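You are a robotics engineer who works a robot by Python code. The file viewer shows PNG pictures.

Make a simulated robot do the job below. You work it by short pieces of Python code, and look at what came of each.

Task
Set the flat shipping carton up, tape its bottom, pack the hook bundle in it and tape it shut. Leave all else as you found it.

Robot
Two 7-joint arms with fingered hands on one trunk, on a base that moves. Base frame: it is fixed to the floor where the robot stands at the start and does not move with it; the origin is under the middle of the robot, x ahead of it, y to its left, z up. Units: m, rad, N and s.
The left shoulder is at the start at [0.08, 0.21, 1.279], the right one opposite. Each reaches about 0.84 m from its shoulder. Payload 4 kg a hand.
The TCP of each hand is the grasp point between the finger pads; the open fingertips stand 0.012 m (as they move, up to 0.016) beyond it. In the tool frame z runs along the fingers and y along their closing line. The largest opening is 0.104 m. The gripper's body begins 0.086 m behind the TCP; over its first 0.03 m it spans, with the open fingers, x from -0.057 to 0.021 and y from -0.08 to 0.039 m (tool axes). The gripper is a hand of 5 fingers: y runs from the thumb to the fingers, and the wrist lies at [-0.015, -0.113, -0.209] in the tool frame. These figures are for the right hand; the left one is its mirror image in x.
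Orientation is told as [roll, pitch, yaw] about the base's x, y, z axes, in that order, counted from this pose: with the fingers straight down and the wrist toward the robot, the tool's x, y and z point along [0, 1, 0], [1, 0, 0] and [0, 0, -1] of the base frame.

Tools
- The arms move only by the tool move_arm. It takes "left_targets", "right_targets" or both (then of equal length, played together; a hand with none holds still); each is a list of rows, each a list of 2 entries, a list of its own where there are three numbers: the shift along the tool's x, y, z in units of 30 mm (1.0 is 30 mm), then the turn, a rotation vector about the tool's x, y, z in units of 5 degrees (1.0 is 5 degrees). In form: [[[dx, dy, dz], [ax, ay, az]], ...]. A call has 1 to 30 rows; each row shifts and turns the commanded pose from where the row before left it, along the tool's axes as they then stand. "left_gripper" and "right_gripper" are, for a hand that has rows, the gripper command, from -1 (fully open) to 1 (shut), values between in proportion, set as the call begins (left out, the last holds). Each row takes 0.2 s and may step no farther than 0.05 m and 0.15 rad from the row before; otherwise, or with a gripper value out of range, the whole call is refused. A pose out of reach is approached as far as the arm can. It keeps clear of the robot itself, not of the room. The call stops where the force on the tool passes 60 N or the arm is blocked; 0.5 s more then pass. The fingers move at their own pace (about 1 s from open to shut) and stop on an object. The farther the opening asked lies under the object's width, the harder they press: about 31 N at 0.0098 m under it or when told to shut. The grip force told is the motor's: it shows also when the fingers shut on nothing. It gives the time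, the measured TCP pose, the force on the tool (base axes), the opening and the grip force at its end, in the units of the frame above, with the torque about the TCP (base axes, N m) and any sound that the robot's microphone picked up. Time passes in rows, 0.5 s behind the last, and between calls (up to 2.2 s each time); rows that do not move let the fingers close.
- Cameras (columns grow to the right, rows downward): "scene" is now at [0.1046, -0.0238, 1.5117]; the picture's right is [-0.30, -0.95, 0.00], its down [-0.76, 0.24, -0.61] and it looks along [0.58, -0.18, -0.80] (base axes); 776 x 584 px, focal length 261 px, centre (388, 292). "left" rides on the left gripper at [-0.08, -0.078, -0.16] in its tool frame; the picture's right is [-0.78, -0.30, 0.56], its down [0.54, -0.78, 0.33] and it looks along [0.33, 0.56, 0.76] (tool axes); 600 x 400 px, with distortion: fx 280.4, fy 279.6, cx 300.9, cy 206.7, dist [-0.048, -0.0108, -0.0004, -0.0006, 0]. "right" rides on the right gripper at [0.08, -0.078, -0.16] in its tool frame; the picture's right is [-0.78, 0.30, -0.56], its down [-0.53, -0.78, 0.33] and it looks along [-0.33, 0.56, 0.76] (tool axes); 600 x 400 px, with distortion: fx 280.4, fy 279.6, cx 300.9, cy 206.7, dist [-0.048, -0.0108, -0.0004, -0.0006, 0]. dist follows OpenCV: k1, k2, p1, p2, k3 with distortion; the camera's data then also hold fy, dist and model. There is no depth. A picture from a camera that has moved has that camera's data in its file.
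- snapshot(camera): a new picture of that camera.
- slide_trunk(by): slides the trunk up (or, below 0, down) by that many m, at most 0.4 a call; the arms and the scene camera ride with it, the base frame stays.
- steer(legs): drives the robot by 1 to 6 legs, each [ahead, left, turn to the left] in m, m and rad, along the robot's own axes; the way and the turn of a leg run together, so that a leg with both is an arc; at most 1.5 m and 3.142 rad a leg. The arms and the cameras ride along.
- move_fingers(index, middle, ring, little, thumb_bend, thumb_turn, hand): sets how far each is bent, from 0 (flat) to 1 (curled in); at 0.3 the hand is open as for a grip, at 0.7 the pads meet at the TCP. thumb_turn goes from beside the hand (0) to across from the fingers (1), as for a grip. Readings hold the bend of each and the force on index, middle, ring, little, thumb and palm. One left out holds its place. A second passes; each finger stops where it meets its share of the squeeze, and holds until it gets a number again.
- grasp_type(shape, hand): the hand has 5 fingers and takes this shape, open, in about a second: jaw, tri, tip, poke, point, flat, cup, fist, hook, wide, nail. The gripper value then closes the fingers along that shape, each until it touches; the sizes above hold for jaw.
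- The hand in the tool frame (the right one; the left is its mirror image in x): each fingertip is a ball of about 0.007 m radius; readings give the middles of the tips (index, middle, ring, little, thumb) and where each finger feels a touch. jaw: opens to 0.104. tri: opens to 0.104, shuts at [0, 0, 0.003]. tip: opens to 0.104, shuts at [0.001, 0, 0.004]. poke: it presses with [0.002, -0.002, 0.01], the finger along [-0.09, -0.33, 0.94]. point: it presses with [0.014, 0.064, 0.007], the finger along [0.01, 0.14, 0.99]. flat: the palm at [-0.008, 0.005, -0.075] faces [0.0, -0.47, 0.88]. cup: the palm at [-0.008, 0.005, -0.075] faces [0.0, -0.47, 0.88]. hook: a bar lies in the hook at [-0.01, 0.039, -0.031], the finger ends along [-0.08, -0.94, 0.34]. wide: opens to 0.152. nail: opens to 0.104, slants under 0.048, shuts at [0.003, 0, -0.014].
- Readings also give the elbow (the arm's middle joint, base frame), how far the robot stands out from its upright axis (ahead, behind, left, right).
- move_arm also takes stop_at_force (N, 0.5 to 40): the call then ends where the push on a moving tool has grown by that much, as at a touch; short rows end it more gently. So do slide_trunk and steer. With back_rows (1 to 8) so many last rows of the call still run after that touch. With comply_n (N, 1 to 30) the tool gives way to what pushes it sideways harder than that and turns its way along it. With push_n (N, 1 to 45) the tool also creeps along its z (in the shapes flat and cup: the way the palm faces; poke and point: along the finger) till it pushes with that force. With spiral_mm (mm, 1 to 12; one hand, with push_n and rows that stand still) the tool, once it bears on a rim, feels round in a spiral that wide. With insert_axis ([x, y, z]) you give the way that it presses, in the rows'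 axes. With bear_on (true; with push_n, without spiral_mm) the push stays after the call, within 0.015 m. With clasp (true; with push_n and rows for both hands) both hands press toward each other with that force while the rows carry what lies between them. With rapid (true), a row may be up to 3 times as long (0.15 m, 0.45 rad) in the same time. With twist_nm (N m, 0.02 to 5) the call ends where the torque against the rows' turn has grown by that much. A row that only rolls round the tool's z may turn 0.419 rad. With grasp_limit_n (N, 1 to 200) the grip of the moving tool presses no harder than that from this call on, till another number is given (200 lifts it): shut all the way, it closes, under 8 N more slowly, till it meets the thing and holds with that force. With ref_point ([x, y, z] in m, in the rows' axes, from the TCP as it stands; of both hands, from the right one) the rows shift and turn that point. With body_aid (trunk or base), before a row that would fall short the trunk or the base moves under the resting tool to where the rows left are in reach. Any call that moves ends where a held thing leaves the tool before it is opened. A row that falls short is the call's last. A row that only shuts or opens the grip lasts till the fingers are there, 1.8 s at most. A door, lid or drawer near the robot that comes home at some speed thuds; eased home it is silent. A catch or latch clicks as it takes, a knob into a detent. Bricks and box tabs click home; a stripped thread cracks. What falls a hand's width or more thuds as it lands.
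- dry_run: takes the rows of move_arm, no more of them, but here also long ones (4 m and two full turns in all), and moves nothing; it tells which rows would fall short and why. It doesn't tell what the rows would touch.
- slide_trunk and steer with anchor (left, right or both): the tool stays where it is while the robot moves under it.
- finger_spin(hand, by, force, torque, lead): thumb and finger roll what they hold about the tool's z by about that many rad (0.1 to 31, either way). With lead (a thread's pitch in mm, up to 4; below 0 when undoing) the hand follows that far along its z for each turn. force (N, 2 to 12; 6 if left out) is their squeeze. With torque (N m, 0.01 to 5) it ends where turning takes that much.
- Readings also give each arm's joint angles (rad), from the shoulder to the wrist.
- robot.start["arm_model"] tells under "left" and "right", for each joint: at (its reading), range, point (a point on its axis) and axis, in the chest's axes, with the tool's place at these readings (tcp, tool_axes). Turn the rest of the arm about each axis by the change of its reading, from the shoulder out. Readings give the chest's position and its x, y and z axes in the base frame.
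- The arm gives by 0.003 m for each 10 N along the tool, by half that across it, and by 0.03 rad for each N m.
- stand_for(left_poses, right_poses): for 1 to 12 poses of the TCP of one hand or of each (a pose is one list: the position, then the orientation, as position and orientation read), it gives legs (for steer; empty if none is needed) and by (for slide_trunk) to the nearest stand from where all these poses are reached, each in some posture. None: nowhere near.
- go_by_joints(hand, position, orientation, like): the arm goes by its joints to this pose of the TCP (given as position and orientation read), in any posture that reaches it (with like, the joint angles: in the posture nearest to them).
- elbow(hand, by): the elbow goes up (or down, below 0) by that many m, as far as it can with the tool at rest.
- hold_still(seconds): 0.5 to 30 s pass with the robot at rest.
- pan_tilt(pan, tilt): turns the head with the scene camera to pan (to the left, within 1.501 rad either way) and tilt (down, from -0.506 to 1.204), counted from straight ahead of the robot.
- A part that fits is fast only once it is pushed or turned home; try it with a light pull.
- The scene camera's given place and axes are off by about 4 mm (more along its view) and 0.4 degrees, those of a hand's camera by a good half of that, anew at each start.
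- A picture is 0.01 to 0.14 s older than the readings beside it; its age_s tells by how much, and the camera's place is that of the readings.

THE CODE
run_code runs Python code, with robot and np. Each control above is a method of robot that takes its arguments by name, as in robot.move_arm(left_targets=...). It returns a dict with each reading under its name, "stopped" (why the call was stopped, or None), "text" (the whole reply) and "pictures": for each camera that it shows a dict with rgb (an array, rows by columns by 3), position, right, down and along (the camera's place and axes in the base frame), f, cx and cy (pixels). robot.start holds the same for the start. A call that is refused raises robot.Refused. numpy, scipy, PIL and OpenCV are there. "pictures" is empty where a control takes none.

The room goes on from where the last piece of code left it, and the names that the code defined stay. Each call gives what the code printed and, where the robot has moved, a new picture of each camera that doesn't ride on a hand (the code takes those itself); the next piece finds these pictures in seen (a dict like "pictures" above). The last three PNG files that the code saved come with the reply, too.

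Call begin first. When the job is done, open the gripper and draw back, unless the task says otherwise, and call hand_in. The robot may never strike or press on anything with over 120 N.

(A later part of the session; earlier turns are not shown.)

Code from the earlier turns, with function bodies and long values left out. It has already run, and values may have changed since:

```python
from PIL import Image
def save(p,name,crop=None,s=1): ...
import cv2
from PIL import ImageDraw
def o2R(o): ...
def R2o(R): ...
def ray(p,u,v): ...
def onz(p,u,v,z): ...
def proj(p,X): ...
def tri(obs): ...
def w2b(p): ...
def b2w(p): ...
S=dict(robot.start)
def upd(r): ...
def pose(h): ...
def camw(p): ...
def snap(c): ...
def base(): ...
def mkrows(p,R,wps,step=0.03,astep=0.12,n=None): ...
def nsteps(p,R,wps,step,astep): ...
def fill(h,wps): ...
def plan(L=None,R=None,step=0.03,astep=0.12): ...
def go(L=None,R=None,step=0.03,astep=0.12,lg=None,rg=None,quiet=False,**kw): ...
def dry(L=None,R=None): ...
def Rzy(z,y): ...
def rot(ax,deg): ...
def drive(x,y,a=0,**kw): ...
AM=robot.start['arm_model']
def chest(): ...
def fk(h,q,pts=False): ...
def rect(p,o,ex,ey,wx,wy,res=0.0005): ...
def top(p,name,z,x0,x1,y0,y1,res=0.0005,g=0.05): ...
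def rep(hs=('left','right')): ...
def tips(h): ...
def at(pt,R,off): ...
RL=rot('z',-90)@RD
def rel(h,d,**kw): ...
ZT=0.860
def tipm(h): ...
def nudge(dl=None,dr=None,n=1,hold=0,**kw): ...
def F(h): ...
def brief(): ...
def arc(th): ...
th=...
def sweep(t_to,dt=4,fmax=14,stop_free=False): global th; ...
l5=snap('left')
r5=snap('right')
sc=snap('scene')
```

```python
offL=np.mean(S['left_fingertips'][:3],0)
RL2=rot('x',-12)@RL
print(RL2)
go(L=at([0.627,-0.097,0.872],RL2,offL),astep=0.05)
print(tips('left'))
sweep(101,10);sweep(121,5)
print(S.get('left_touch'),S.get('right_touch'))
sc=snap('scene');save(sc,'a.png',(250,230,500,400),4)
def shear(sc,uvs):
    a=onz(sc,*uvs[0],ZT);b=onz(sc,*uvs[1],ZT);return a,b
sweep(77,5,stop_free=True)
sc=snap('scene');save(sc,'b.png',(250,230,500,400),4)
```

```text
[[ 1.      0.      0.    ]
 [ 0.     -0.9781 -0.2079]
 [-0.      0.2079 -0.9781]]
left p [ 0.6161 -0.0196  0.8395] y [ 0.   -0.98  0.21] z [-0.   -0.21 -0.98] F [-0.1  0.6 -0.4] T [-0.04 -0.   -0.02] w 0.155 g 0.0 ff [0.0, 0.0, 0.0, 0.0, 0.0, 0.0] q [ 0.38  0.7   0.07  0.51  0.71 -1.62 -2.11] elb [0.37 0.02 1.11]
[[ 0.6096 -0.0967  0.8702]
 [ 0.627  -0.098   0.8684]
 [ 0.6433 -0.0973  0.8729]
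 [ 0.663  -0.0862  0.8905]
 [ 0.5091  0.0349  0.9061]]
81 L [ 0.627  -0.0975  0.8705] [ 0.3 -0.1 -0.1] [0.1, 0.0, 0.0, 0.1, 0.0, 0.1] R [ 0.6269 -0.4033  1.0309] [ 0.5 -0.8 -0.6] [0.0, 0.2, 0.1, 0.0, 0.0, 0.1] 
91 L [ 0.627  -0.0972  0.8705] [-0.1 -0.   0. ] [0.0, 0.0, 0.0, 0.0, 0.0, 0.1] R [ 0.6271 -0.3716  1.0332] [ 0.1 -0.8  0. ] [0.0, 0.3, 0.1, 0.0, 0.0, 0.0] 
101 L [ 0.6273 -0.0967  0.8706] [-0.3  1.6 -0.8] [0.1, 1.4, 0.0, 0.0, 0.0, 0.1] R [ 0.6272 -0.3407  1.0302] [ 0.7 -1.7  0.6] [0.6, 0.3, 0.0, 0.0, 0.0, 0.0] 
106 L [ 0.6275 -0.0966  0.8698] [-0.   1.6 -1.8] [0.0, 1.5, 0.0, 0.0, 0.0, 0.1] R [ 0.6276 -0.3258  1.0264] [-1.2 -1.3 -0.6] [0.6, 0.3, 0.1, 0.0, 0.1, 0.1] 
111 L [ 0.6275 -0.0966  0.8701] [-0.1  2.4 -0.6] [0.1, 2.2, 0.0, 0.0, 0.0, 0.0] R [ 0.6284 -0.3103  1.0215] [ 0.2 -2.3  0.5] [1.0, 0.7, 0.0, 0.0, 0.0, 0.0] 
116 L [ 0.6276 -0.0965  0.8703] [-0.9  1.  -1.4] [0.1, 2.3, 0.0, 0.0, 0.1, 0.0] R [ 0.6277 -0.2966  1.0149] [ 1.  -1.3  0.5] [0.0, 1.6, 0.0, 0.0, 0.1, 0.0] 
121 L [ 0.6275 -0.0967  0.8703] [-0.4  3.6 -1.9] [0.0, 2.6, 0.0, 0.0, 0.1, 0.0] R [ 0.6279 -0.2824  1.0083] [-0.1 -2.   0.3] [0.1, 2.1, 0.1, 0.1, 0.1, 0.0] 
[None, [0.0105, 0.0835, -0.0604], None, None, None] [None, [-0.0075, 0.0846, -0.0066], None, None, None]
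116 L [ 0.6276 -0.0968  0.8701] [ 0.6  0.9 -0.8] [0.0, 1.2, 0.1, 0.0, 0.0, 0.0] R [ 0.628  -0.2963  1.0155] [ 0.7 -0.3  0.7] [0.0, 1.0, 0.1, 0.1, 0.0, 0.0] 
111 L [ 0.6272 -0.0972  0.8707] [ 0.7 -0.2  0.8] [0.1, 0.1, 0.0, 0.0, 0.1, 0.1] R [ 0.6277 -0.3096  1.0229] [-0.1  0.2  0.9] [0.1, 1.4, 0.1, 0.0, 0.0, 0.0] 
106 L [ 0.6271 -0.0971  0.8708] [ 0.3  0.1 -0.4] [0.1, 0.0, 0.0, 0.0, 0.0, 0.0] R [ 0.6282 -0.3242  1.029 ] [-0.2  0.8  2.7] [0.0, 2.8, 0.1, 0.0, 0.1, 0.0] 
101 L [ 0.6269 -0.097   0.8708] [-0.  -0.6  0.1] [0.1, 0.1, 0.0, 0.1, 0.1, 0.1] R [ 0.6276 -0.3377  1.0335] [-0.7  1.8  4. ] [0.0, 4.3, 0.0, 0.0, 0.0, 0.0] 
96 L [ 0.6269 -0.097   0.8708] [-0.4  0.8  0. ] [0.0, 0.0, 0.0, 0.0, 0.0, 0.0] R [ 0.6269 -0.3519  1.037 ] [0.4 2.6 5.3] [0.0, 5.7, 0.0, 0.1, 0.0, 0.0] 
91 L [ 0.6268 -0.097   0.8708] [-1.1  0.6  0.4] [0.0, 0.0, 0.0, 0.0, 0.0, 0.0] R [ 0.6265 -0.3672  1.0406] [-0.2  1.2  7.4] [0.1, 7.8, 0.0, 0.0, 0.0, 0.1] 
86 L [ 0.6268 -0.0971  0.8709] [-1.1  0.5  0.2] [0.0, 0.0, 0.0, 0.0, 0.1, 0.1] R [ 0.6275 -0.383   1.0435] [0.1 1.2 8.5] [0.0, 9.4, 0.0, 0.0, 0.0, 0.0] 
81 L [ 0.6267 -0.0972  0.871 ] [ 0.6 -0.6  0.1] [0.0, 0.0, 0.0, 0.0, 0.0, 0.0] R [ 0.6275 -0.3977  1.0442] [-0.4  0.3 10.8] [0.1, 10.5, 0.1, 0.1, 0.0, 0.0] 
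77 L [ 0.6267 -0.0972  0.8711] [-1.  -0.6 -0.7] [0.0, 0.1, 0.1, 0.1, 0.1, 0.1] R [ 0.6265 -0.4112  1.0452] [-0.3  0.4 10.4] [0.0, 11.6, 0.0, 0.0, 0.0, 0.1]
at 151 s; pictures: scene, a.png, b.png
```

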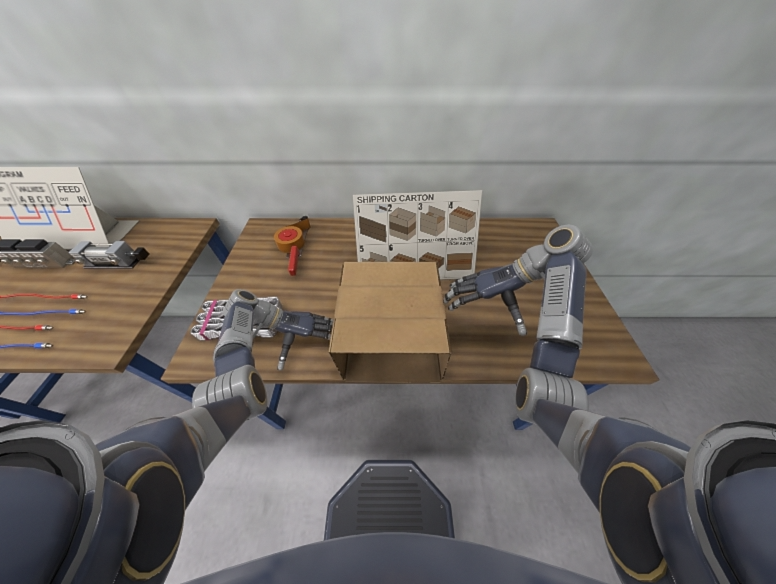

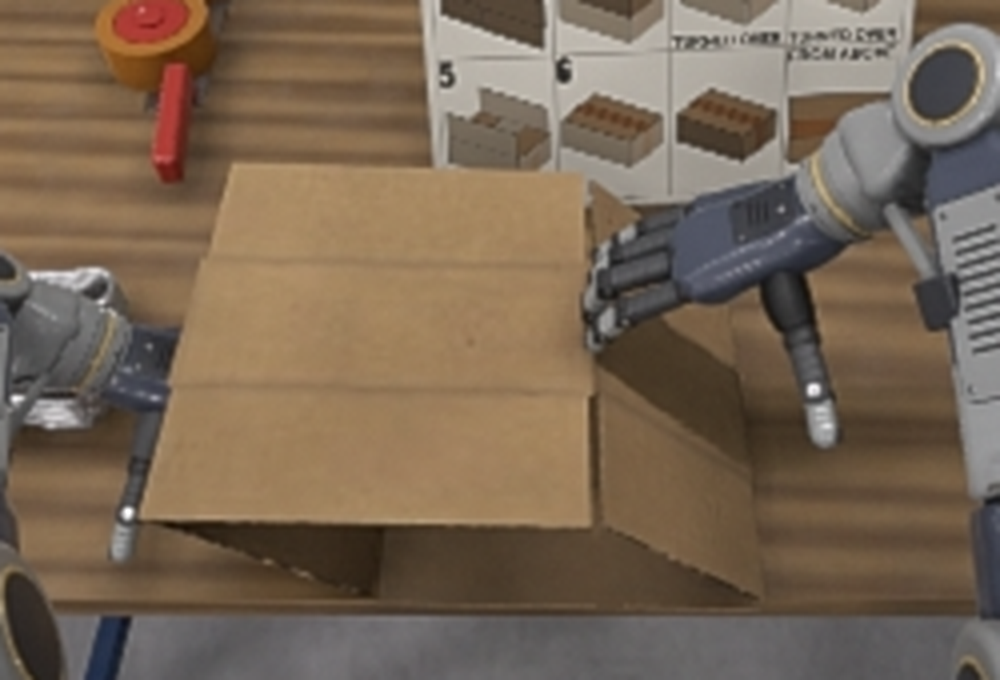

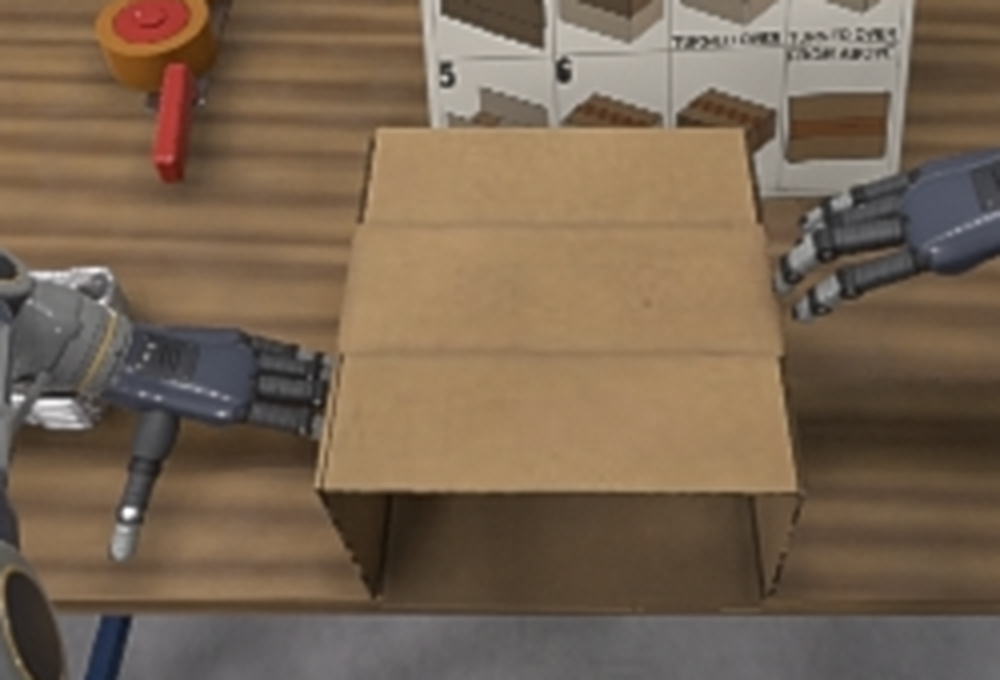

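```python
nudge(dr=[0,0,0.03],n=5);brief()
nudge(dr=[0,-0.05,0.0],n=3);brief()
upd(robot.hold_still(seconds=3))
sc=snap('scene')
def front(p,name,x,y0,y1,z0,z1,res=0.0005,g=0.05):
    im=Image.fromarray(rect(p,[x,y1,z1],[0,-1,0],[0,0,-1],y1-y0,z1-z0,res)); d=ImageDraw.Draw(im)
    for z in np.arange(z0,z1,g):
        d.text((2,(z1-z)/res),'%.2f'%z,fill=(255,255,0))
        for y in np.arange(np.ceil(y0/g)*g,y1,g):
            u,v=(y1-y)/res,(z1-z)/res; d.line([u-3,v,u+3,v],fill=(0,255,255)); d.line([u,v-3,u,v+3],fill=(0,255,255))
    for y in np.arange(np.ceil(y0/g)*g,y1,g): d.text(((y1-y)/res,2),'%.2f'%y,fill=(255,255,0))
    im.save(name)
front(sc,'a.png',0.485,-0.46,-0.03,0.81,1.1)
r5=snap('right');save(r5,'r.png',s=1.5)
```

```text
L [ 0.6272 -0.0975  0.871 ] [0.6 0.2 0.5] [0.0, 0.0, 0.0, 0.0, 0.0, 0.0] R [ 0.628  -0.414   1.0617] [ 0.6 -0.6 -0.2] [0.1, 0.0, 0.1, 0.1, 0.1, 0.0] 
L [ 0.627  -0.0978  0.871 ] [ 0.6 -0.5  0.2] [0.1, 0.0, 0.1, 0.0, 0.1, 0.1] R [ 0.6264 -0.4654  1.0625] [0.2 0.5 0.6] [0.0, 0.0, 0.0, 0.0, 0.0, 0.0]
at 156 s; pictures: scene, a.png, r.png
```

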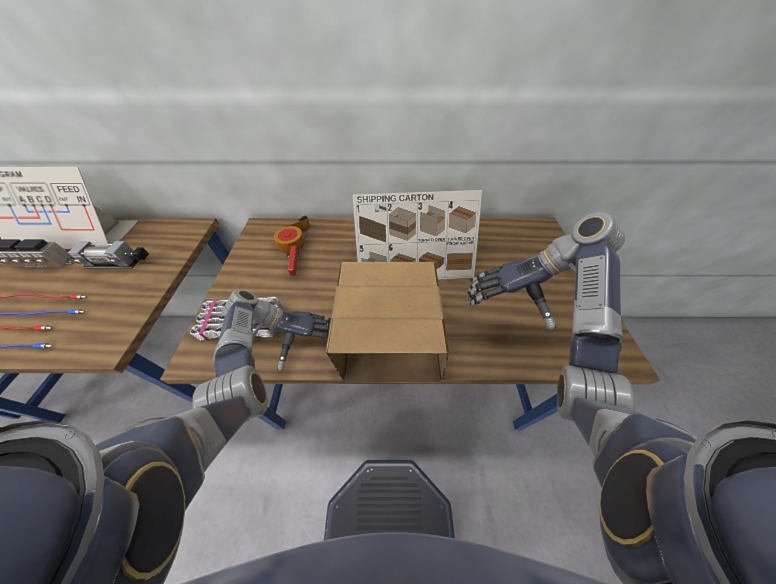

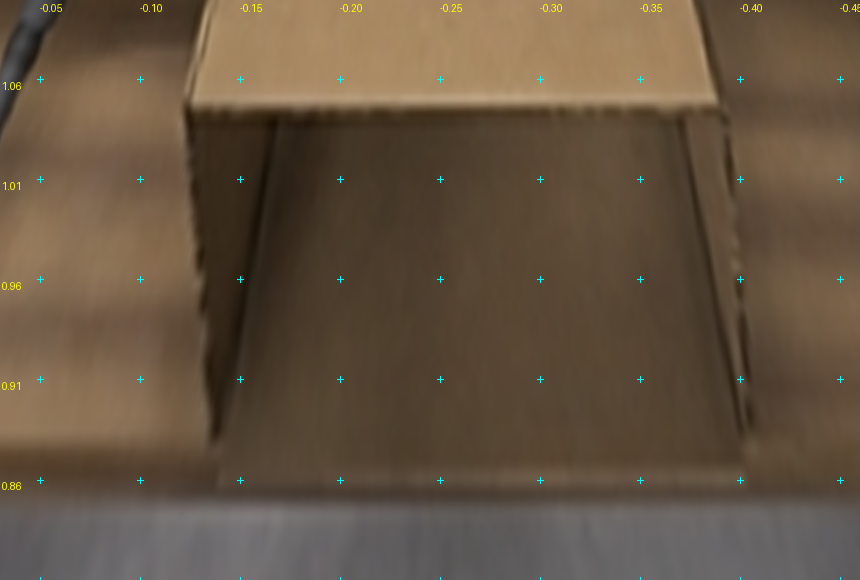

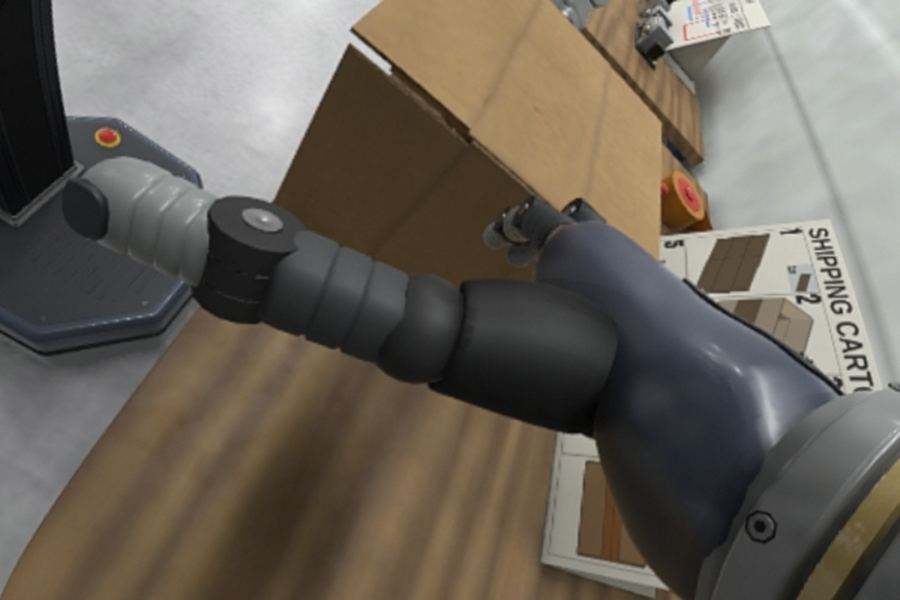

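```python
nudge(dl=[0,0.02,0.02],dr=[0,-0.04,0.02],n=3)
nudge(dl=[0,0.02,0.14],dr=[0,0,0],n=6);brief()
for h in('left','right'):
    upd(robot.grasp_type(shape='flat',hand=h))
upd(robot.hold_still(seconds=2))
for h in('left','right'): print(S[h+'_bend'],S[h+'_fingertips'])
LIM={h:np.array(AM[h]['range']) for h in AM}
AXS={h:np.array(AM[h]['axis'])/np.linalg.norm(AM[h]['axis'],axis=1)[:,None] for h in AM}
def fkj(h,q):
    m=AM[h]; R=np.eye(3); t=np.zeros(3); P=[];A=[]
    for i in range(7):
        a=AXS[h][i];c=np.array(m['point'][i]); P.append(R@c+t);A.append(R@a)
        Ri=cv2.Rodrigues(a*(q[i]-m['at'][i]))[0]; t=R@(c-Ri@c)+t; R=R@Ri
    p=R@np.array(m['tcp'])+t; Rt=R@np.array(m['tool_axes']).T;P=np.array(P);A=np.array(A)
    return p,Rt,np.vstack([np.cross(A,p-P).T,A.T]),P
def ik(h,p,R,q0,ch=None,it=60,k=0.05):
    c,Rc=chest() if ch is None else (np.array(ch[:3],float),rot('z',ch[3] if len(ch)>3 else 0))
    pt=Rc.T@(np.array(p)-c);Rt=Rc.T@R;q=np.array(q0,float);lo,hi=LIM[h].T;mid=(lo+hi)/2;hw=(hi-lo)/2
    for i in range(it):
        pp,RR_,J,P=fkj(h,q); e=np.r_[pt-pp,cv2.Rodrigues(Rt@RR_.T)[0].ravel()*0.25]; J=J.copy();J[3:]*=0.25
        Ji=J.T@np.linalg.inv(J@J.T+1e-4*np.eye(6)); g=-((q-mid)/hw)**5*k*(i<it-12)*4
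        dq=Ji@e+(np.eye(7)-Ji@J)@g; dq*=min(1,0.3/max(np.abs(dq).max(),1e-9)); q=np.clip(q+dq,lo+0.02,hi-0.02)
    pp,RR_,J,P=fkj(h,q)
    err=np.linalg.norm(pt-pp)+0.25*np.linalg.norm(cv2.Rodrigues(Rt@RR_.T)[0])
    return q,err,P@Rc.T+c
def path(h,wps,ch=None,q0=None,show=True):
    q=np.array(S[h+'_joint angles']) if q0 is None else q0; out=[]
    for p,R in wps:
        q,e,P=ik(h,p,R,q,ch); mg=np.minimum(q-LIM[h][:,0],LIM[h][:,1]-q); out.append((q,e,mg.min()))
        if show: print(h[0],'q',q.round(2),'err %.3f'%e,'margin %.2f j%d'%(mg.min(),mg.argmin()+1),'elb',P[3].round(2),'wr',P[5].round(2))
    return out
HD=np.array([0,0.882,0.471]);HN=np.array([0,-0.471,0.882])
def Rflat(d,n):
    d=np.array(d,float);d/=np.linalg.norm(d);n=np.array(n,float);n-=d*(n@d);n/=np.linalg.norm(n)
    y=d*HD[1]+n*HN[1];z=d*HD[2]+n*HN[2];return np.stack([np.cross(y,z),y,z],1)
def mir(h,v): v=np.array(v,float).copy(); v[...,0]*=(-1 if h=='left' else 1); return v
FC=np.array([-0.003,0.076,-0.0225])  # middle of the flat hand's contact patch (right hand)
def clasp(c,Rb,half,pitch=0):
    out={}
    for h,s in(('left',1),('right',-1)):
        R=Rb@rot('y',pitch)@Rflat([1,0,0],[0,-s,0]); out[h]=at(np.array(c)+Rb@[0,s*half,0],R,mir(h,FC))
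    return out
seq=[clasp([0.628,-0.265,0.952],np.eye(3),0.135,10),clasp([0.61,-0.265,1.05],np.eye(3),0.135,10)]+[clasp([0.61,-0.265,1.05],rot('y',a),0.135,10) for a in(30,60,90)]+[clasp([0.65,-0.265,1.0],rot('z',a)@rot('y',90),0.135,10) for a in(25,50)]
for h in('left','right'): path(h,[s[h] for s in seq],ch=[0.12,-0.265,1.42])
print(chest())
```

```text
L [ 0.6277 -0.0556  1.0323] [ 0.2 -0.   0.3] [0.0, 0.0, 0.0, 0.1, 0.0, 0.1] R [ 0.6289 -0.505   1.081 ] [ 0.1  0.7 -0.5] [0.0, 0.1, 0.0, 0.0, 0.0, 0.1] 
[0.0, 0.0, 0.0, 0.03, 0.7, 0.0] [[-0.0125, 0.0953, -0.0259], [0.011, 0.1056, -0.0204], [0.0329, 0.0985, -0.0234], [0.0537, 0.0731, -0.0326], [-0.0408, 0.0572, -0.047]]
[0.0, 0.0, 0.0, 0.0, 0.7, 0.0] [[0.0117, 0.0962, -0.0249], [-0.011, 0.106, -0.0192], [-0.0326, 0.0979, -0.0234], [-0.0553, 0.0761, -0.0367], [0.0403, 0.0557, -0.0473]]
l q [ 0.55 -0.25 -0.35  1.21  2.   -0.69 -0.68] err 0.000 margin 0.87 j5 elb [ 0.12 -0.1   1.13] wr [ 0.37 -0.05  0.98]
l q [ 0.49 -0.42 -0.27  1.67  1.6  -0.64 -0.23] err 0.000 margin 0.73 j2 elb [ 0.07 -0.12  1.15] wr [ 0.36 -0.05  1.08]
l q [ 0.48 -0.23 -0.4   1.96  0.53 -1.01  1.12] err 0.000 margin 0.60 j4 elb [ 0.12 -0.09  1.13] wr [ 0.41 -0.05  1.2 ]
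l q [ 0.58  0.33 -0.69  1.8   0.59 -1.62  1.79] err 0.000 margin 0.39 j6 elb [0.26 0.   1.13] wr [ 0.51 -0.05  1.29]
l q [ 0.64  1.08 -1.32  1.27  1.48 -1.54  2.17] err 0.000 margin 0.46 j6 elb [0.4  0.12 1.27] wr [ 0.64 -0.05  1.3 ]
l q [ 0.71  0.74 -1.18  1.43  1.08 -1.47  2.54] err 0.000 margin 0.47 j7 elb [0.34 0.09 1.19] wr [ 0.59 -0.06  1.25]
l q [ 0.14  0.23 -0.35  1.74  0.42 -1.62  2.79] err 0.000 margin 0.22 j7 elb [ 0.25 -0.04  1.12] wr [ 0.51 -0.1   1.25]
r q [ 0.85 -0.28 -0.51  1.21  1.84 -0.78 -0.63] err 0.000 margin 0.87 j2 elb [ 0.12 -0.41  1.14] wr [ 0.37 -0.48  0.98]
r q [ 0.68 -0.45 -0.37  1.67  1.53 -0.73 -0.23] err 0.000 margin 0.70 j2 elb [ 0.08 -0.39  1.16] wr [ 0.36 -0.48  1.08]
r q [ 0.64 -0.25 -0.52  1.96  0.53 -1.03  1.08] err 0.000 margin 0.60 j4 elb [ 0.12 -0.43  1.13] wr [ 0.41 -0.48  1.2 ]
r q [ 0.7   0.37 -0.85  1.8   0.64 -1.58  1.83] err 0.000 margin 0.42 j6 elb [ 0.26 -0.55  1.14] wr [ 0.51 -0.48  1.29]
r q [ 0.64  1.1  -1.36  1.27  1.52 -1.52  2.17] err 0.000 margin 0.49 j6 elb [ 0.4  -0.65  1.28] wr [ 0.64 -0.48  1.3 ]
r q [ 0.01  1.25 -1.12  0.14  1.45 -1.62  1.26] err 0.000 margin 0.10 j4 elb [ 0.48 -0.49  1.32] wr [ 0.77 -0.44  1.25]
r q [-0.49  1.47 -1.11  0.05  1.35 -1.64  0.47] err 0.427 margin 0.02 j4 elb [ 0.47 -0.35  1.38] wr [ 0.72 -0.18  1.37]
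(array([ 0.1238, -0.2611,  1.3503]), array([[ 1.    , -0.0021,  0.0029],
       [ 0.0021,  1.0001, -0.0002],
       [-0.0029,  0.0002,  1.    ]]))
at 163 s; pictures: scene
```

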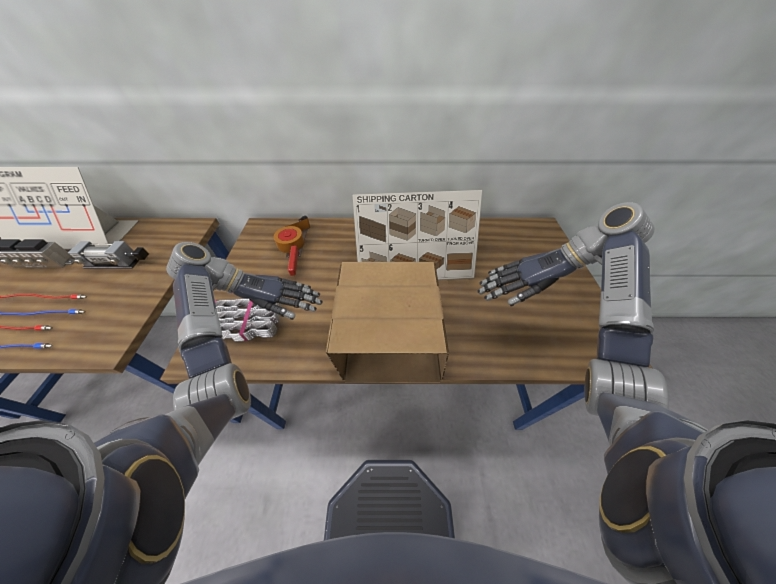

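```python
def best(h,p,R,ch,n=12,seed=0):
    rs=np.random.RandomState(seed);B=[]
    for i in range(n):
        q0=np.array([0.3,0.4,-0.3,1.5,0.5,-0.8,0.3])+rs.randn(7)*np.array([.4,.4,.5,.3,1.2,.6,1.2]);q0=np.clip(q0,*LIM[h].T)
        q,e,P=ik(h,p,R,q0,ch)
        if e<0.002: B.append((np.minimum(q-LIM[h][:,0],LIM[h][:,1]-q).min(),q,P))
    B.sort(key=lambda x:-x[0]);return B
for p0,dr in((0,90),(-15,90),(80,-90),(95,-90)):
  for yaw in(-45,):
    print('---',p0,dr)
    seq=[clasp([0.46,0,0.952],np.eye(3),0.135,p0)]+[clasp([0.44,0,1.05],rot('y',a),0.135,p0) for a in np.linspace(0,dr,4)]+[clasp([0.42,0,1.0],rot('z',a)@rot('y',dr),0.135,p0) for a in np.linspace(0,yaw,4)]
    for h in('left','right'):
        B=best(h,*seq[0][h],[0,0,1.36],6)
        if not B: print('none');continue
        o=path(h,[s[h] for s in seq],ch=[0,0,1.36],q0=B[0][1],show=False); print(h,[(round(e,3),round(m,2)) for q,e,m in o],o[0][0].round(1),o[-1][0].round(1))
```

```text
--- 0 90
left [(np.float64(0.0), np.float64(0.75)), (np.float64(0.0), np.float64(0.53)), (np.float64(0.0), np.float64(0.36)), (np.float64(0.0), np.float64(0.27)), (np.float64(0.0), np.float64(0.12)), (np.float64(0.0), np.float64(0.53)), (np.float64(0.0), np.float64(0.62)), (np.float64(0.0), np.float64(0.55)), (np.float64(0.0), np.float64(0.45))] [-0.4 -0.4  0.2  1.4 -0.4  0.6  1.9] [ 0.4  1.3 -1.5  1.1  1.7 -1.6  1.4]
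right [(np.float64(0.0), np.float64(0.75)), (np.float64(0.0), np.float64(0.53)), (np.float64(0.0), np.float64(0.36)), (np.float64(0.0), np.float64(0.27)), (np.float64(0.0), np.float64(0.11)), (np.float64(0.0), np.float64(0.53)), (np.float64(0.0), np.float64(0.38)), (np.float64(0.0), np.float64(0.14)), (np.float64(0.0), np.float64(0.25))] [-0.4 -0.4  0.2  1.4 -0.4  0.6  1.9] [ 1.3 -0.7 -1.3  2.2 -0.3 -1.8  2.1]
--- -15 90
left [(np.float64(0.0), np.float64(0.69)), (np.float64(0.0), np.float64(0.6)), (np.float64(0.0), np.float64(0.51)), (np.float64(0.0), np.float64(0.31)), (np.float64(0.0), np.float64(0.35)), (np.float64(0.0), np.float64(0.47)), (np.float64(0.0), np.float64(0.64)), (np.float64(0.0), np.float64(0.68)), (np.float64(0.0), np.float64(0.6))] [ 1.1 -0.3 -0.5  1.   2.  -1.3 -1.1] [ 0.7  1.2 -1.5  1.3  1.6 -1.4  1.3]
right [(np.float64(0.0), np.float64(0.69)), (np.float64(0.0), np.float64(0.6)), (np.float64(0.0), np.float64(0.51)), (np.float64(0.0), np.float64(0.31)), (np.float64(0.0), np.float64(0.35)), (np.float64(0.0), np.float64(0.47)), (np.float64(0.0), np.float64(0.39)), (np.float64(0.0), np.float64(0.21)), (np.float64(0.023), np.float64(0.02))] [ 1.1 -0.3 -0.5  1.   2.  -1.3 -1.1] [ 1.7  0.2 -2.4  2.3 -0.1 -1.7  3. ]
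--- 80 -90
left [(np.float64(0.0), np.float64(0.44)), (np.float64(0.0), np.float64(0.52)), (np.float64(0.0), np.float64(0.33)), (np.float64(0.047), np.float64(0.02)), (np.float64(0.14), np.float64(0.02)), (np.float64(0.223), np.float64(0.02)), (np.float64(0.011), np.float64(0.02)), (np.float64(0.0), np.float64(0.36)), (np.float64(0.0), np.float64(0.71))] [ 0.9  0.5 -1.2  1.7  0.8 -1.6  2. ] [ 1.   0.7 -1.8  0.8 -0.2  1.3  2.3]
right [(np.float64(0.0), np.float64(0.45)), (np.float64(0.0), np.float64(0.53)), (np.float64(0.0), np.float64(0.33)), (np.float64(0.046), np.float64(0.02)), (np.float64(0.14), np.float64(0.02)), (np.float64(0.223), np.float64(0.02)), (np.float64(0.383), np.float64(0.02)), (np.float64(0.035), np.float64(0.02)), (np.float64(0.007), np.float64(0.02))] [ 0.9  0.5 -1.2  1.7  0.8 -1.6  2. ] [ 0.5  0.1 -2.2  1.2  1.7  2.   0.4]
--- 95 -90
left [(np.float64(0.0), np.float64(0.58)), (np.float64(0.0), np.float64(0.62)), (np.float64(0.0), np.float64(0.44)), (np.float64(0.0), np.float64(0.17)), (np.float64(0.131), np.float64(0.02)), (np.float64(0.236), np.float64(0.02)), (np.float64(0.027), np.float64(0.02)), (np.float64(0.0), np.float64(0.22)), (np.float64(0.0), np.float64(0.44))] [ 0.8  0.9 -1.4  1.5  1.3 -1.4  2.2] [ 1.1  0.9 -2.1  1.1 -0.   1.   2.4]
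right [(np.float64(0.0), np.float64(0.58)), (np.float64(0.0), np.float64(0.62)), (np.float64(0.0), np.float64(0.44)), (np.float64(0.0), np.float64(0.17)), (np.float64(0.131), np.float64(0.02)), (np.float64(0.236), np.float64(0.02)), (np.float64(0.383), np.float64(0.02)), (np.float64(0.036), np.float64(0.02)), (np.float64(0.006), np.float64(0.02))] [ 0.8  0.9 -1.4  1.5  1.3 -1.4  2.2] [ 0.6  0.2 -2.3  1.4  1.9  2.   0.4]
at 163 s; pictures: none, as the robot has not moved
```

```python
FC=np.array([-0.007,0,0])+0.068*HD-0.060*HN
def clasp(c,Rb,half,pitch=0,toe=2):
    out={}
    for h,s in(('left',1),('right',-1)):
        R=Rb@rot('y',pitch)@rot('z',-s*toe)@Rflat([1,0,0],[0,-s,0]); out[h]=at(np.array(c)+Rb@[0,s*half,0],R,mir(h,FC))
    return out
def gos(seq,**kw):
    if isinstance(seq,dict): seq=[seq]
    return go(L=[s['left'] for s in seq],R=[s['right'] for s in seq],**kw)
def drys(seq):
    if isinstance(seq,dict): seq=[seq]
    r=dry(L=[s['left'] for s in seq],R=[s['right'] for s in seq])
I3=np.eye(3)
c0=np.array([0.628,-0.264,0.952])
a=clasp(c0+[0,0,0.12],I3,0.2,25); b=clasp(c0,I3,0.165,0)
drys([a,b])
gos(a)
```

```text
every row is in reach
left fingertips at the last pose, as now bent (base frame): [[0.588, -0.252, 0.971], [0.599, -0.255, 0.948], [0.59, -0.253, 0.926], [0.564, -0.249, 0.904], [0.545, -0.238, 0.999]]
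right fingertips at the last pose, as now bent (base frame): [[0.5, -0.582, 0.972], [0.511, -0.585, 0.949], [0.503, -0.582, 0.927], [0.478, -0.578, 0.905], [0.455, -0.572, 1.0]]
left p [ 0.5661 -0.1243  1.1079] y [ 0.81  0.44 -0.38] z [ 0.4  -0.9  -0.19] F [-0.2 -0.1 -0.2] T [ 0.03 -0.01 -0.03] w 0.0962 g 0.0 ff [0.1, 0.0, 0.1, 0.0, 0.1, 0.1] q [ 0.2  -0.22  0.11  2.11  0.91 -1.06  0.87] elb [ 0.12 -0.07  1.06]
right p [ 0.5669 -0.4077  1.1089] y [ 0.81 -0.44 -0.38] z [ 0.4   0.9  -0.18] F [-0.3 -0.2 -0.8] T [-0.01  0.01  0.03] w 0.0 g 0.0 ff [0.0, 0.1, 0.0, 0.0, 0.0, 0.0] q [ 1.   -0.24 -0.51  2.1   0.89 -1.24  0.73] elb [ 0.15 -0.4   1.07]
at 168 s; pictures: scene
```

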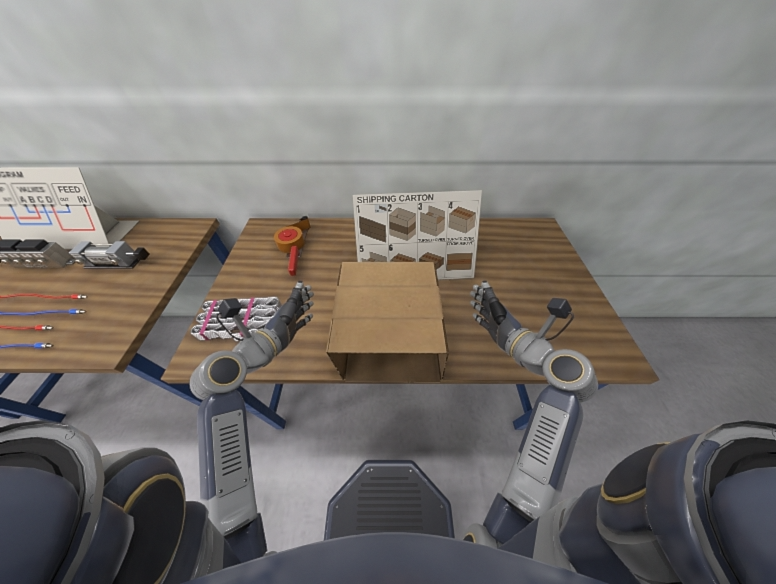

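```python
gos(b);gos(b,quiet=True)
l5=snap('left');r5=snap('right');save(l5,'l.png',s=1.3);save(r5,'r.png',s=1.3)
def squeeze(ax,ftarget,maxn=20,d=0.002):
    ax=np.array(ax,float)
    for i in range(maxn):
        fl,fr=sum(S['left_finger forces']),sum(S['right_finger forces'])
        wl,wr=F('left')@ax,-F('right')@ax
        if min(wl,wr)>ftarget or min(fl,fr)>ftarget or max(wl,wr)>ftarget+6: break
        nudge(dl=-ax*d,dr=ax*d,hold=2)
    brief()
nudge(dl=[0,-0.018,0],dr=[0,0.018,0],n=4);brief()
squeeze([0,1,0],4)
print(S.get('left_touch'),S.get('right_touch'))
print(tips('left'),tips('right'))
```

```text
left p [ 0.5583 -0.1545  0.9583] y [ 0.9   0.43 -0.  ] z [ 0.43 -0.9   0.01] F [-0.1 -0.1 -0.4] T [-0.02 -0.01 -0.02] w 0.0962 g 0.0 ff [0.1, 0.0, 0.0, 0.1, 0.0, 0.1] q [ 0.34 -0.29 -0.08  1.35  2.06 -0.86 -0.7 ] elb [ 0.1  -0.08  1.07]
right p [ 0.5579 -0.3698  0.9585] y [ 0.9  -0.44  0.  ] z [0.44 0.9  0.  ] F [-0.3  0.7 -0.5] T [-0.02 -0.01  0.  ] w 0.0 g 0.1 ff [0.0, 0.0, 0.0, 0.0, 0.1, 0.1] q [ 1.09 -0.36 -0.48  1.36  1.69 -1.1  -0.61] elb [ 0.13 -0.37  1.08]
L [ 0.6383 -0.109   0.9488] [0.  0.2 0.3] [0.1, 0.0, 0.0, 0.0, 0.0, 0.0] R [ 0.6378 -0.417   0.9498] [-0.4 -0.1 -0.1] [0.1, 0.0, 0.0, 0.0, 0.0, 0.0] 
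L [ 0.6382 -0.1205  0.9481] [-0.9  4.4  0.3] [0.9, 0.5, 0.1, 1.5, 1.5, 0.0] R [ 0.6344 -0.4084  0.9498] [ 1.1 -4.4  1.2] [1.2, 1.4, 2.0, 0.0, 0.0, 0.0] 
[[-0.0107, 0.094, -0.0191], [0.0106, 0.1039, -0.0145], None, [0.0541, 0.0719, -0.0296], [-0.0354, 0.0348, -0.0498]] [[0.0122, 0.0943, -0.0198], [-0.01, 0.1043, -0.0156], [-0.032, 0.0953, -0.0192], None, None]
[[ 0.6336 -0.1204  0.9699]
 [ 0.6451 -0.1203  0.9483]
 [ 0.6357 -0.1208  0.926 ]
 [ 0.6092 -0.1228  0.9035]
 [ 0.5885 -0.1188  0.999 ]] [[ 0.6297 -0.4087  0.9718]
 [ 0.642  -0.4088  0.9496]
 [ 0.6313 -0.4078  0.928 ]
 [ 0.6079 -0.4119  0.9054]
 [ 0.5842 -0.4109  1.0023]]
at 176 s; pictures: scene, l.png, r.png
```

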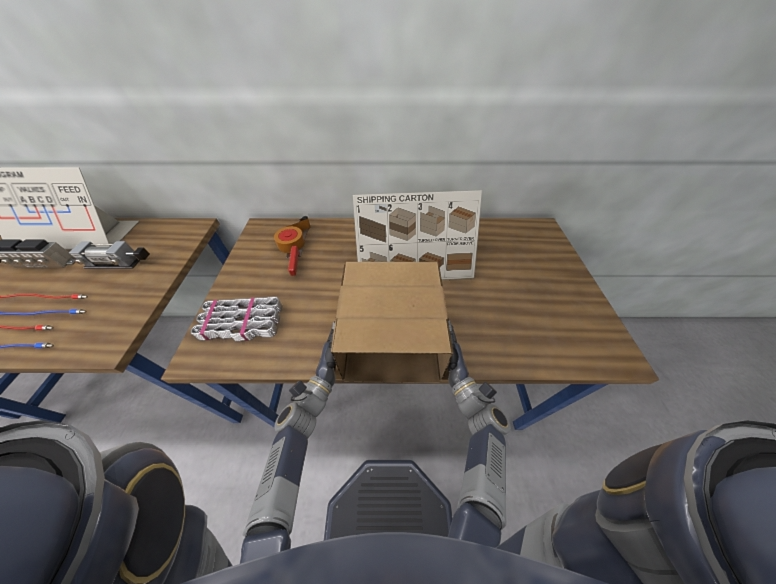

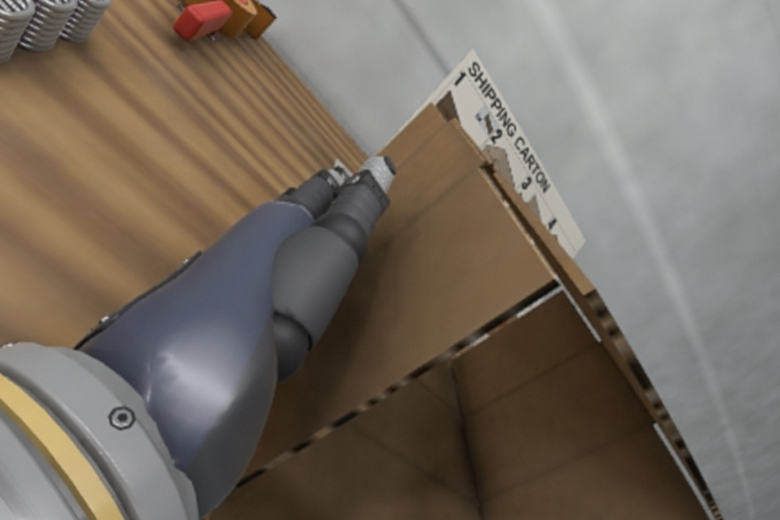

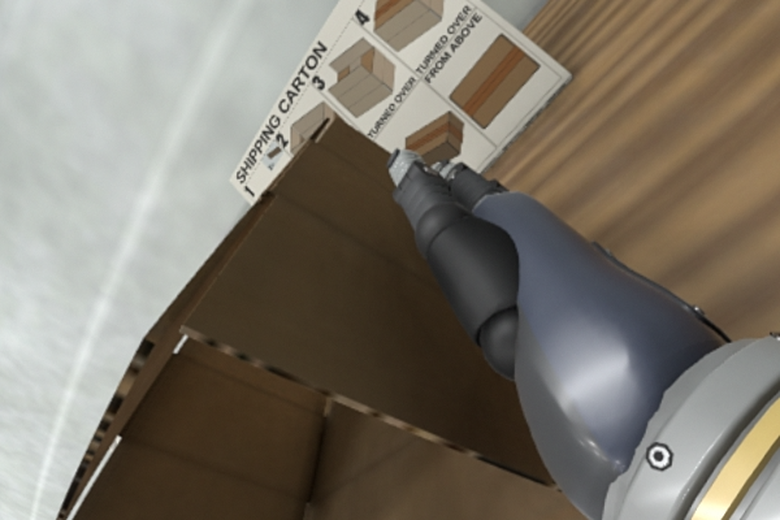

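```python
def rigid(c,c1,ax=None,deg=0,n=None,hs=('left','right')):
    c=np.array(c,float);c1=np.array(c1,float)
    n=n or max(1,int(np.ceil(max(np.linalg.norm(c1-c)/0.012,abs(deg)/3.5))))
    seq=[]
    for i in range(1,n+1):
        G=rot(ax,deg*i/n) if deg else I3; cc=c+(c1-c)*i/n
        seq.append({h:(cc+G@(pose(h)[0]-c),G@pose(h)[1]) for h in hs})
    return seq
def fpt(h): p,R=pose(h); return p+R@mir(h,FC)
def mid(): return (fpt('left')+fpt('right'))/2
squeeze([0,1,0],6,d=0.001)
c=mid();print(c)
gos(rigid(c,[0.615,c[1],1.06]),quiet=True);brief()
c=mid()
s=rigid(c,c,'y',45);gos(s,quiet=True);brief();rep()
```

```text
L [ 0.6356 -0.117   0.9489] [-1.3  6.5  0.6] [0.1, 1.5, 1.7, 0.0, 2.9, 0.0] R [ 0.6355 -0.4076  0.9488] [-0.3 -6.   0.2] [1.5, 1.5, 0.8, 0.1, 2.6, 0.1] 
[ 0.6263 -0.2632  0.9527]
L [ 0.6252 -0.1197  1.055 ] [-0.3  6.1 -0.3] [2.2, 1.7, 1.0, 0.0, 0.9, 0.0] R [ 0.625  -0.4086  1.0553] [ 0.4 -5.2  0.2] [1.0, 2.4, 0.9, 0.1, 1.5, 0.0] 
L [ 0.6204 -0.1202  1.0508] [ 0.5  6.  -1.1] [2.2, 1.9, 0.2, 0.0, 1.0, 0.0] R [ 0.6214 -0.4101  1.0505] [-0.9 -4.3 -0.8] [0.1, 2.1, 0.5, 0.2, 2.7, 0.0] 
left p [ 0.5722 -0.1861  1.1128] y [ 0.63  0.46 -0.62] z [ 0.32 -0.89 -0.34] F [ 0.5  6.  -1.1] T [0.17 0.02 0.24] w 0.096 g 0.2 ff [2.2, 1.9, 0.2, 0.0, 1.0, 0.0] q [ 0.17  0.04 -0.19  2.16  0.44 -1.43  1.51] elb [ 0.19 -0.05  1.05]
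right p [ 0.5726 -0.3433  1.1134] y [ 0.63 -0.45 -0.63] z [ 0.31  0.89 -0.33] F [-0.9 -4.3 -0.8] T [-0.14  0.05 -0.23] w 0.0 g 0.0 ff [0.1, 2.1, 0.5, 0.2, 2.7, 0.0] q [ 1.81 -0.26 -1.64  2.16  0.37 -1.55  1.23] elb [ 0.2  -0.39  1.06]
  | left_touch: [[-0.0128, 0.0927, -0.0196], [0.0095, 0.1029, -0.0147], -, -, [-0.0252, 0.0227, -0.0652]]
  | right_touch: [-, [-0.0097, 0.1037, -0.0142], [-0.0318, 0.0946, -0.0186], -, [0.0275, 0.0279, -0.0603]]
at 184 s; pictures: scene
```

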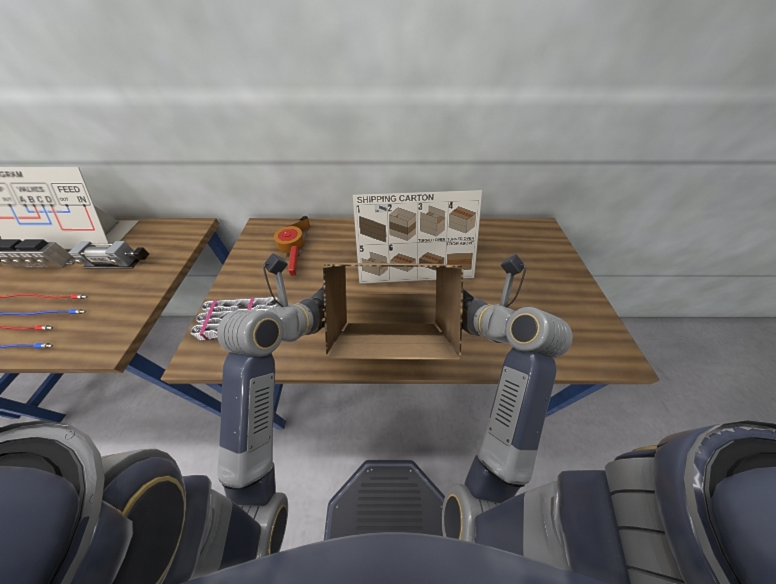

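```python
upd(robot.slide_trunk(by=0.08,anchor='both'));brief();print(chest()[0])
c=mid()
s=rigid(c,[0.615,c[1],1.045],'y',45)
drys(s[3::4]+[s[-1]])
```

```text
L [ 0.622  -0.1216  1.0507] [ 0.2  6.5 -0.7] [2.0, 1.7, 0.1, 0.0, 2.1, 0.1] R [ 0.6204 -0.4111  1.0498] [ 0.4 -5.8 -1. ] [0.0, 0.9, 1.6, 0.3, 4.3, 0.0] 
[ 0.1212 -0.2605  1.4307]
every row is in reach
left fingertips at the last pose, as now bent (base frame): [[0.582, -0.283, 1.04], [0.561, -0.278, 1.028], [0.539, -0.271, 1.038], [0.518, -0.264, 1.063], [0.61, -0.289, 1.084]]
right fingertips at the last pose, as now bent (base frame): [[0.508, -0.556, 1.039], [0.487, -0.549, 1.03], [0.466, -0.543, 1.039], [0.444, -0.538, 1.065], [0.537, -0.562, 1.085]]
at 187 s; pictures: scene
```

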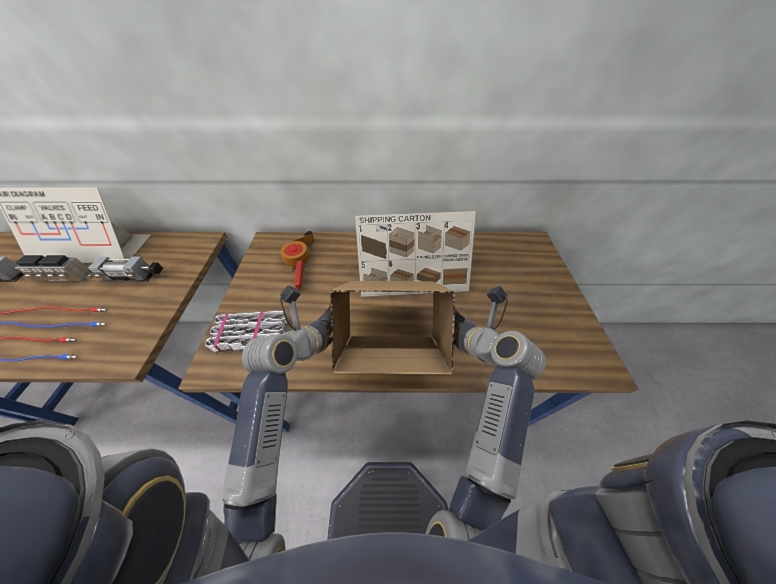

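```python
gos(s,quiet=True);brief();rep()
sc=snap('scene');c=mid();print(c)
top(sc,'a.png',c[2]+0.14,0.45,0.8,-0.5,-0.03)
```

```text
L [ 0.6131 -0.1217  1.0338] [-0.5  6.2  0. ] [1.9, 1.3, 0.0, 0.1, 3.2, 0.1] R [ 0.6116 -0.4128  1.0347] [ 0.1 -7.3 -0.6] [0.0, 2.2, 0.4, 0.1, 3.7, 0.0] 
left p [ 0.6221 -0.1881  1.1121] y [ 0.01  0.46 -0.89] z [-0.01 -0.89 -0.46] F [-0.5  6.2  0. ] T [ 0.24 -0.04  0.12] w 0.0001 g 0.1 ff [1.9, 1.3, 0.0, 0.1, 3.2, 0.1] q [ 0.1   0.56 -0.16  1.45  0.57 -1.94  1.82] elb [ 0.34 -0.03  1.17]
right p [ 0.622  -0.3448  1.1136] y [-0.   -0.46 -0.89] z [-0.01  0.89 -0.46] F [ 0.1 -7.3 -0.6] T [-0.24  0.04 -0.11] w 0.0 g 0.0 ff [0.0, 2.2, 0.4, 0.1, 3.7, 0.0] q [ 0.66  0.8  -1.05  1.46  1.11 -1.65  2.08] elb [ 0.35 -0.61  1.22]
  | left_touch: [[-0.0121, 0.094, -0.0187], [0.0094, 0.1032, -0.0133], -, -, [-0.0373, 0.0335, -0.0507]]
  | right_touch: [-, [-0.0103, 0.104, -0.0153], -, -, [0.0369, 0.0338, -0.051]]
[ 0.6153 -0.2663  1.0441]
at 191 s; pictures: scene, a.png
```

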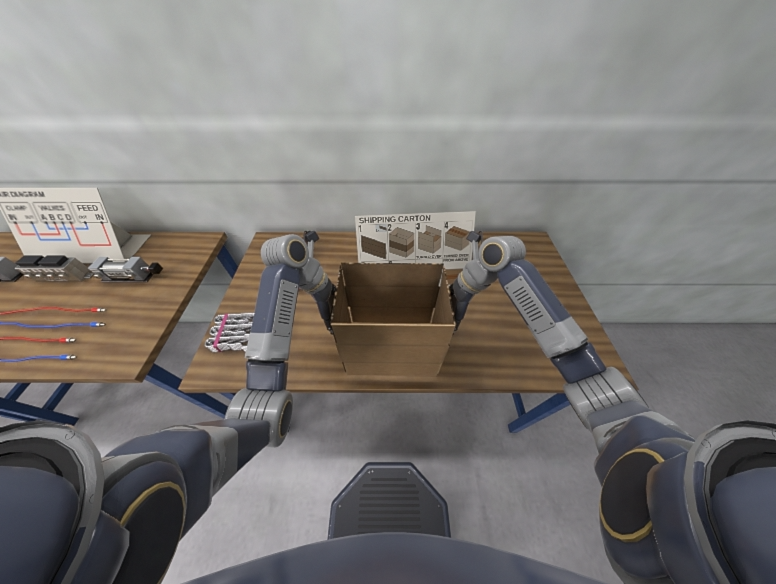

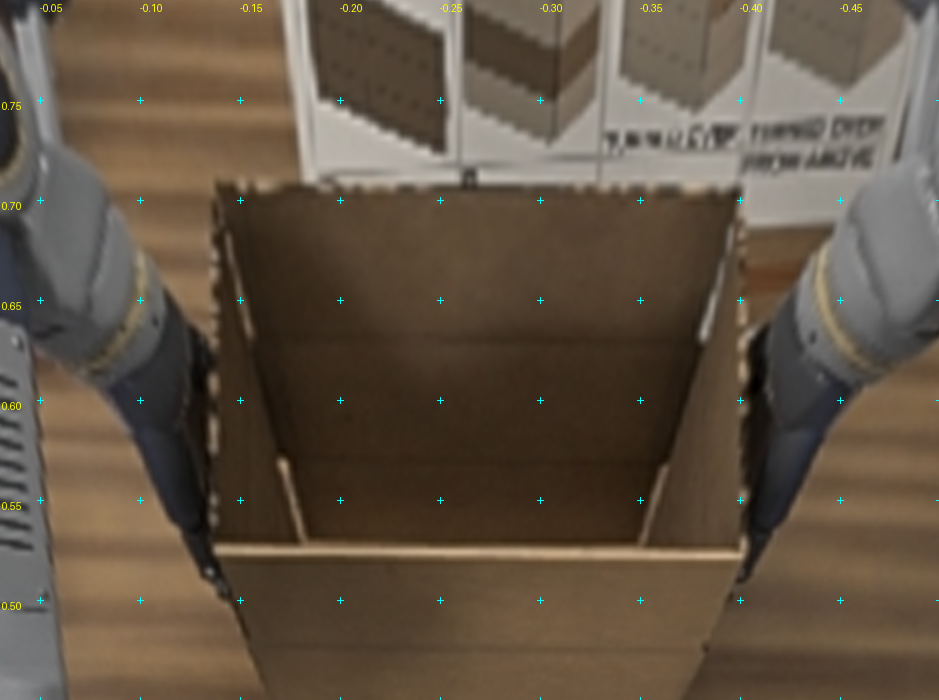

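```python
upd(robot.steer(legs=[[0,0,np.radians(-30)]]));brief();print(base(),mid())
c=mid()
s=rigid(c,c+rot('z',-30)@[-0.04,0,-0.01],'z',-20)
drys(s[1::2]+[s[-1]])
```

```text
L [ 0.6148 -0.382   1.0347] [ 3.7  6.5 -1.1] [2.3, 1.2, 0.6, 0.3, 2.1, 0.0] R [ 0.4708 -0.6348  1.0344] [-3.8 -4.8 -0.9] [0.0, 1.4, 2.0, 0.1, 2.9, 0.1] 
[ 0.1197 -0.2564 -0.521 ] [ 0.5455 -0.5105  1.0443]
every row is in reach
left fingertips at the last pose, as now bent (base frame): [[0.505, -0.564, 1.029], [0.497, -0.542, 1.017], [0.489, -0.522, 1.027], [0.479, -0.502, 1.053], [0.517, -0.583, 1.073]]
right fingertips at the last pose, as now bent (base frame): [[0.248, -0.682, 1.028], [0.242, -0.661, 1.02], [0.233, -0.64, 1.029], [0.221, -0.621, 1.054], [0.26, -0.706, 1.075]]
at 195 s; pictures: scene
```

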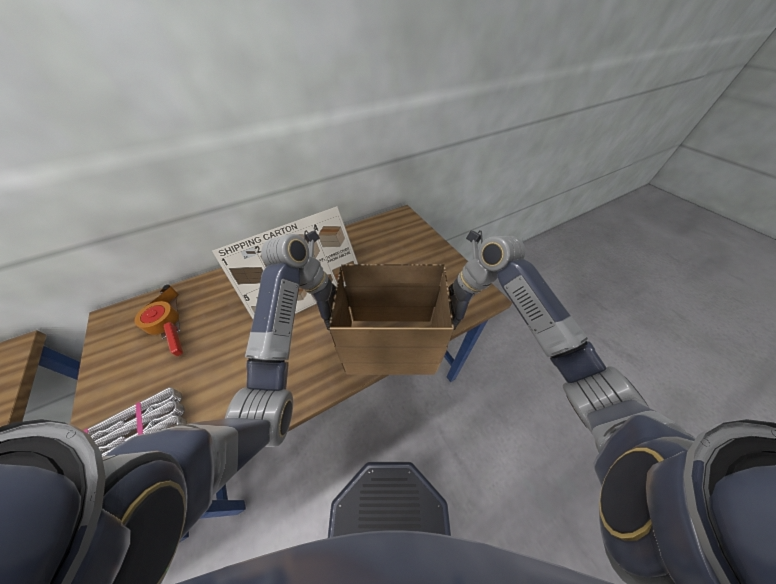

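```python
b=base();drive(b[0]+0.10,b[1]+0.06,b[2]);brief()
c=mid()
gos(rigid(c,c+rot('z',-30)@[-0.04,0,-0.01],'z',-20),quiet=True);brief();rep()
b=base();c=mid();drive(b[0]+0.655-c[0],b[1]-0.43-c[1],b[2]);brief();print(mid())
```

```text
base [ 0.2154 -0.1999 -0.517 ] None
L [ 0.7161 -0.3235  1.0354] [ 2.1  4.5 -0.9] [2.2, 1.3, 0.2, 0.1, 2.1, 0.0] R [ 0.5704 -0.5736  1.0353] [-3.7 -5.2 -1.4] [0.0, 2.6, 0.5, 0.0, 2.8, 0.0] 
L [ 0.7214 -0.3341  1.0259] [ 5.2  3.4 -0.8] [2.7, 1.0, 0.2, 0.0, 2.0, 0.0] R [ 0.4982 -0.5206  1.0259] [-4.  -4.1  0.3] [0.0, 2.2, 1.1, 0.0, 2.6, 0.0] 
left p [ 0.6763 -0.3849  1.1037] y [ 0.36  0.3  -0.89] z [-0.69 -0.56 -0.47] F [ 5.2  3.4 -0.8] T [ 0.14 -0.27  0.07] w 0.0 g 0.1 ff [2.7, 1.0, 0.2, 0.0, 2.0, 0.0] q [ 0.1   0.66 -0.23  1.28  0.62 -1.99  1.51] elb [ 0.55 -0.12  1.18]
right p [ 0.5561 -0.4849  1.1048] y [-0.35 -0.29 -0.89] z [ 0.67  0.59 -0.46] F [-4.  -4.1  0.3] T [-0.15  0.22 -0.06] w 0.0 g 0.0 ff [0.0, 2.2, 1.1, 0.0, 2.6, 0.0] q [ 0.94  0.46 -1.2   1.88  0.8  -1.68  2.43] elb [ 0.18 -0.55  1.16]
  | left_touch: [[-0.0122, 0.0942, -0.0197], [0.0094, 0.1031, -0.0137], -, -, [-0.0322, 0.0343, -0.0496]]
  | right_touch: [-, [-0.0102, 0.1034, -0.0147], [-0.0325, 0.0953, -0.0193], -, [0.0296, 0.0336, -0.052]]
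base [ 0.2607 -0.2017 -0.52  ] None
L [ 0.7624 -0.3361  1.026 ] [ 5.6  3.6 -0.2] [2.4, 1.7, 0.2, 0.0, 1.9, 0.0] R [ 0.5399 -0.5218  1.0245] [-5.4 -4.3 -1. ] [0.1, 2.5, 0.6, 0.0, 3.0, 0.0] 
[ 0.6538 -0.4309  1.0347]
at 205 s; pictures: scene
```

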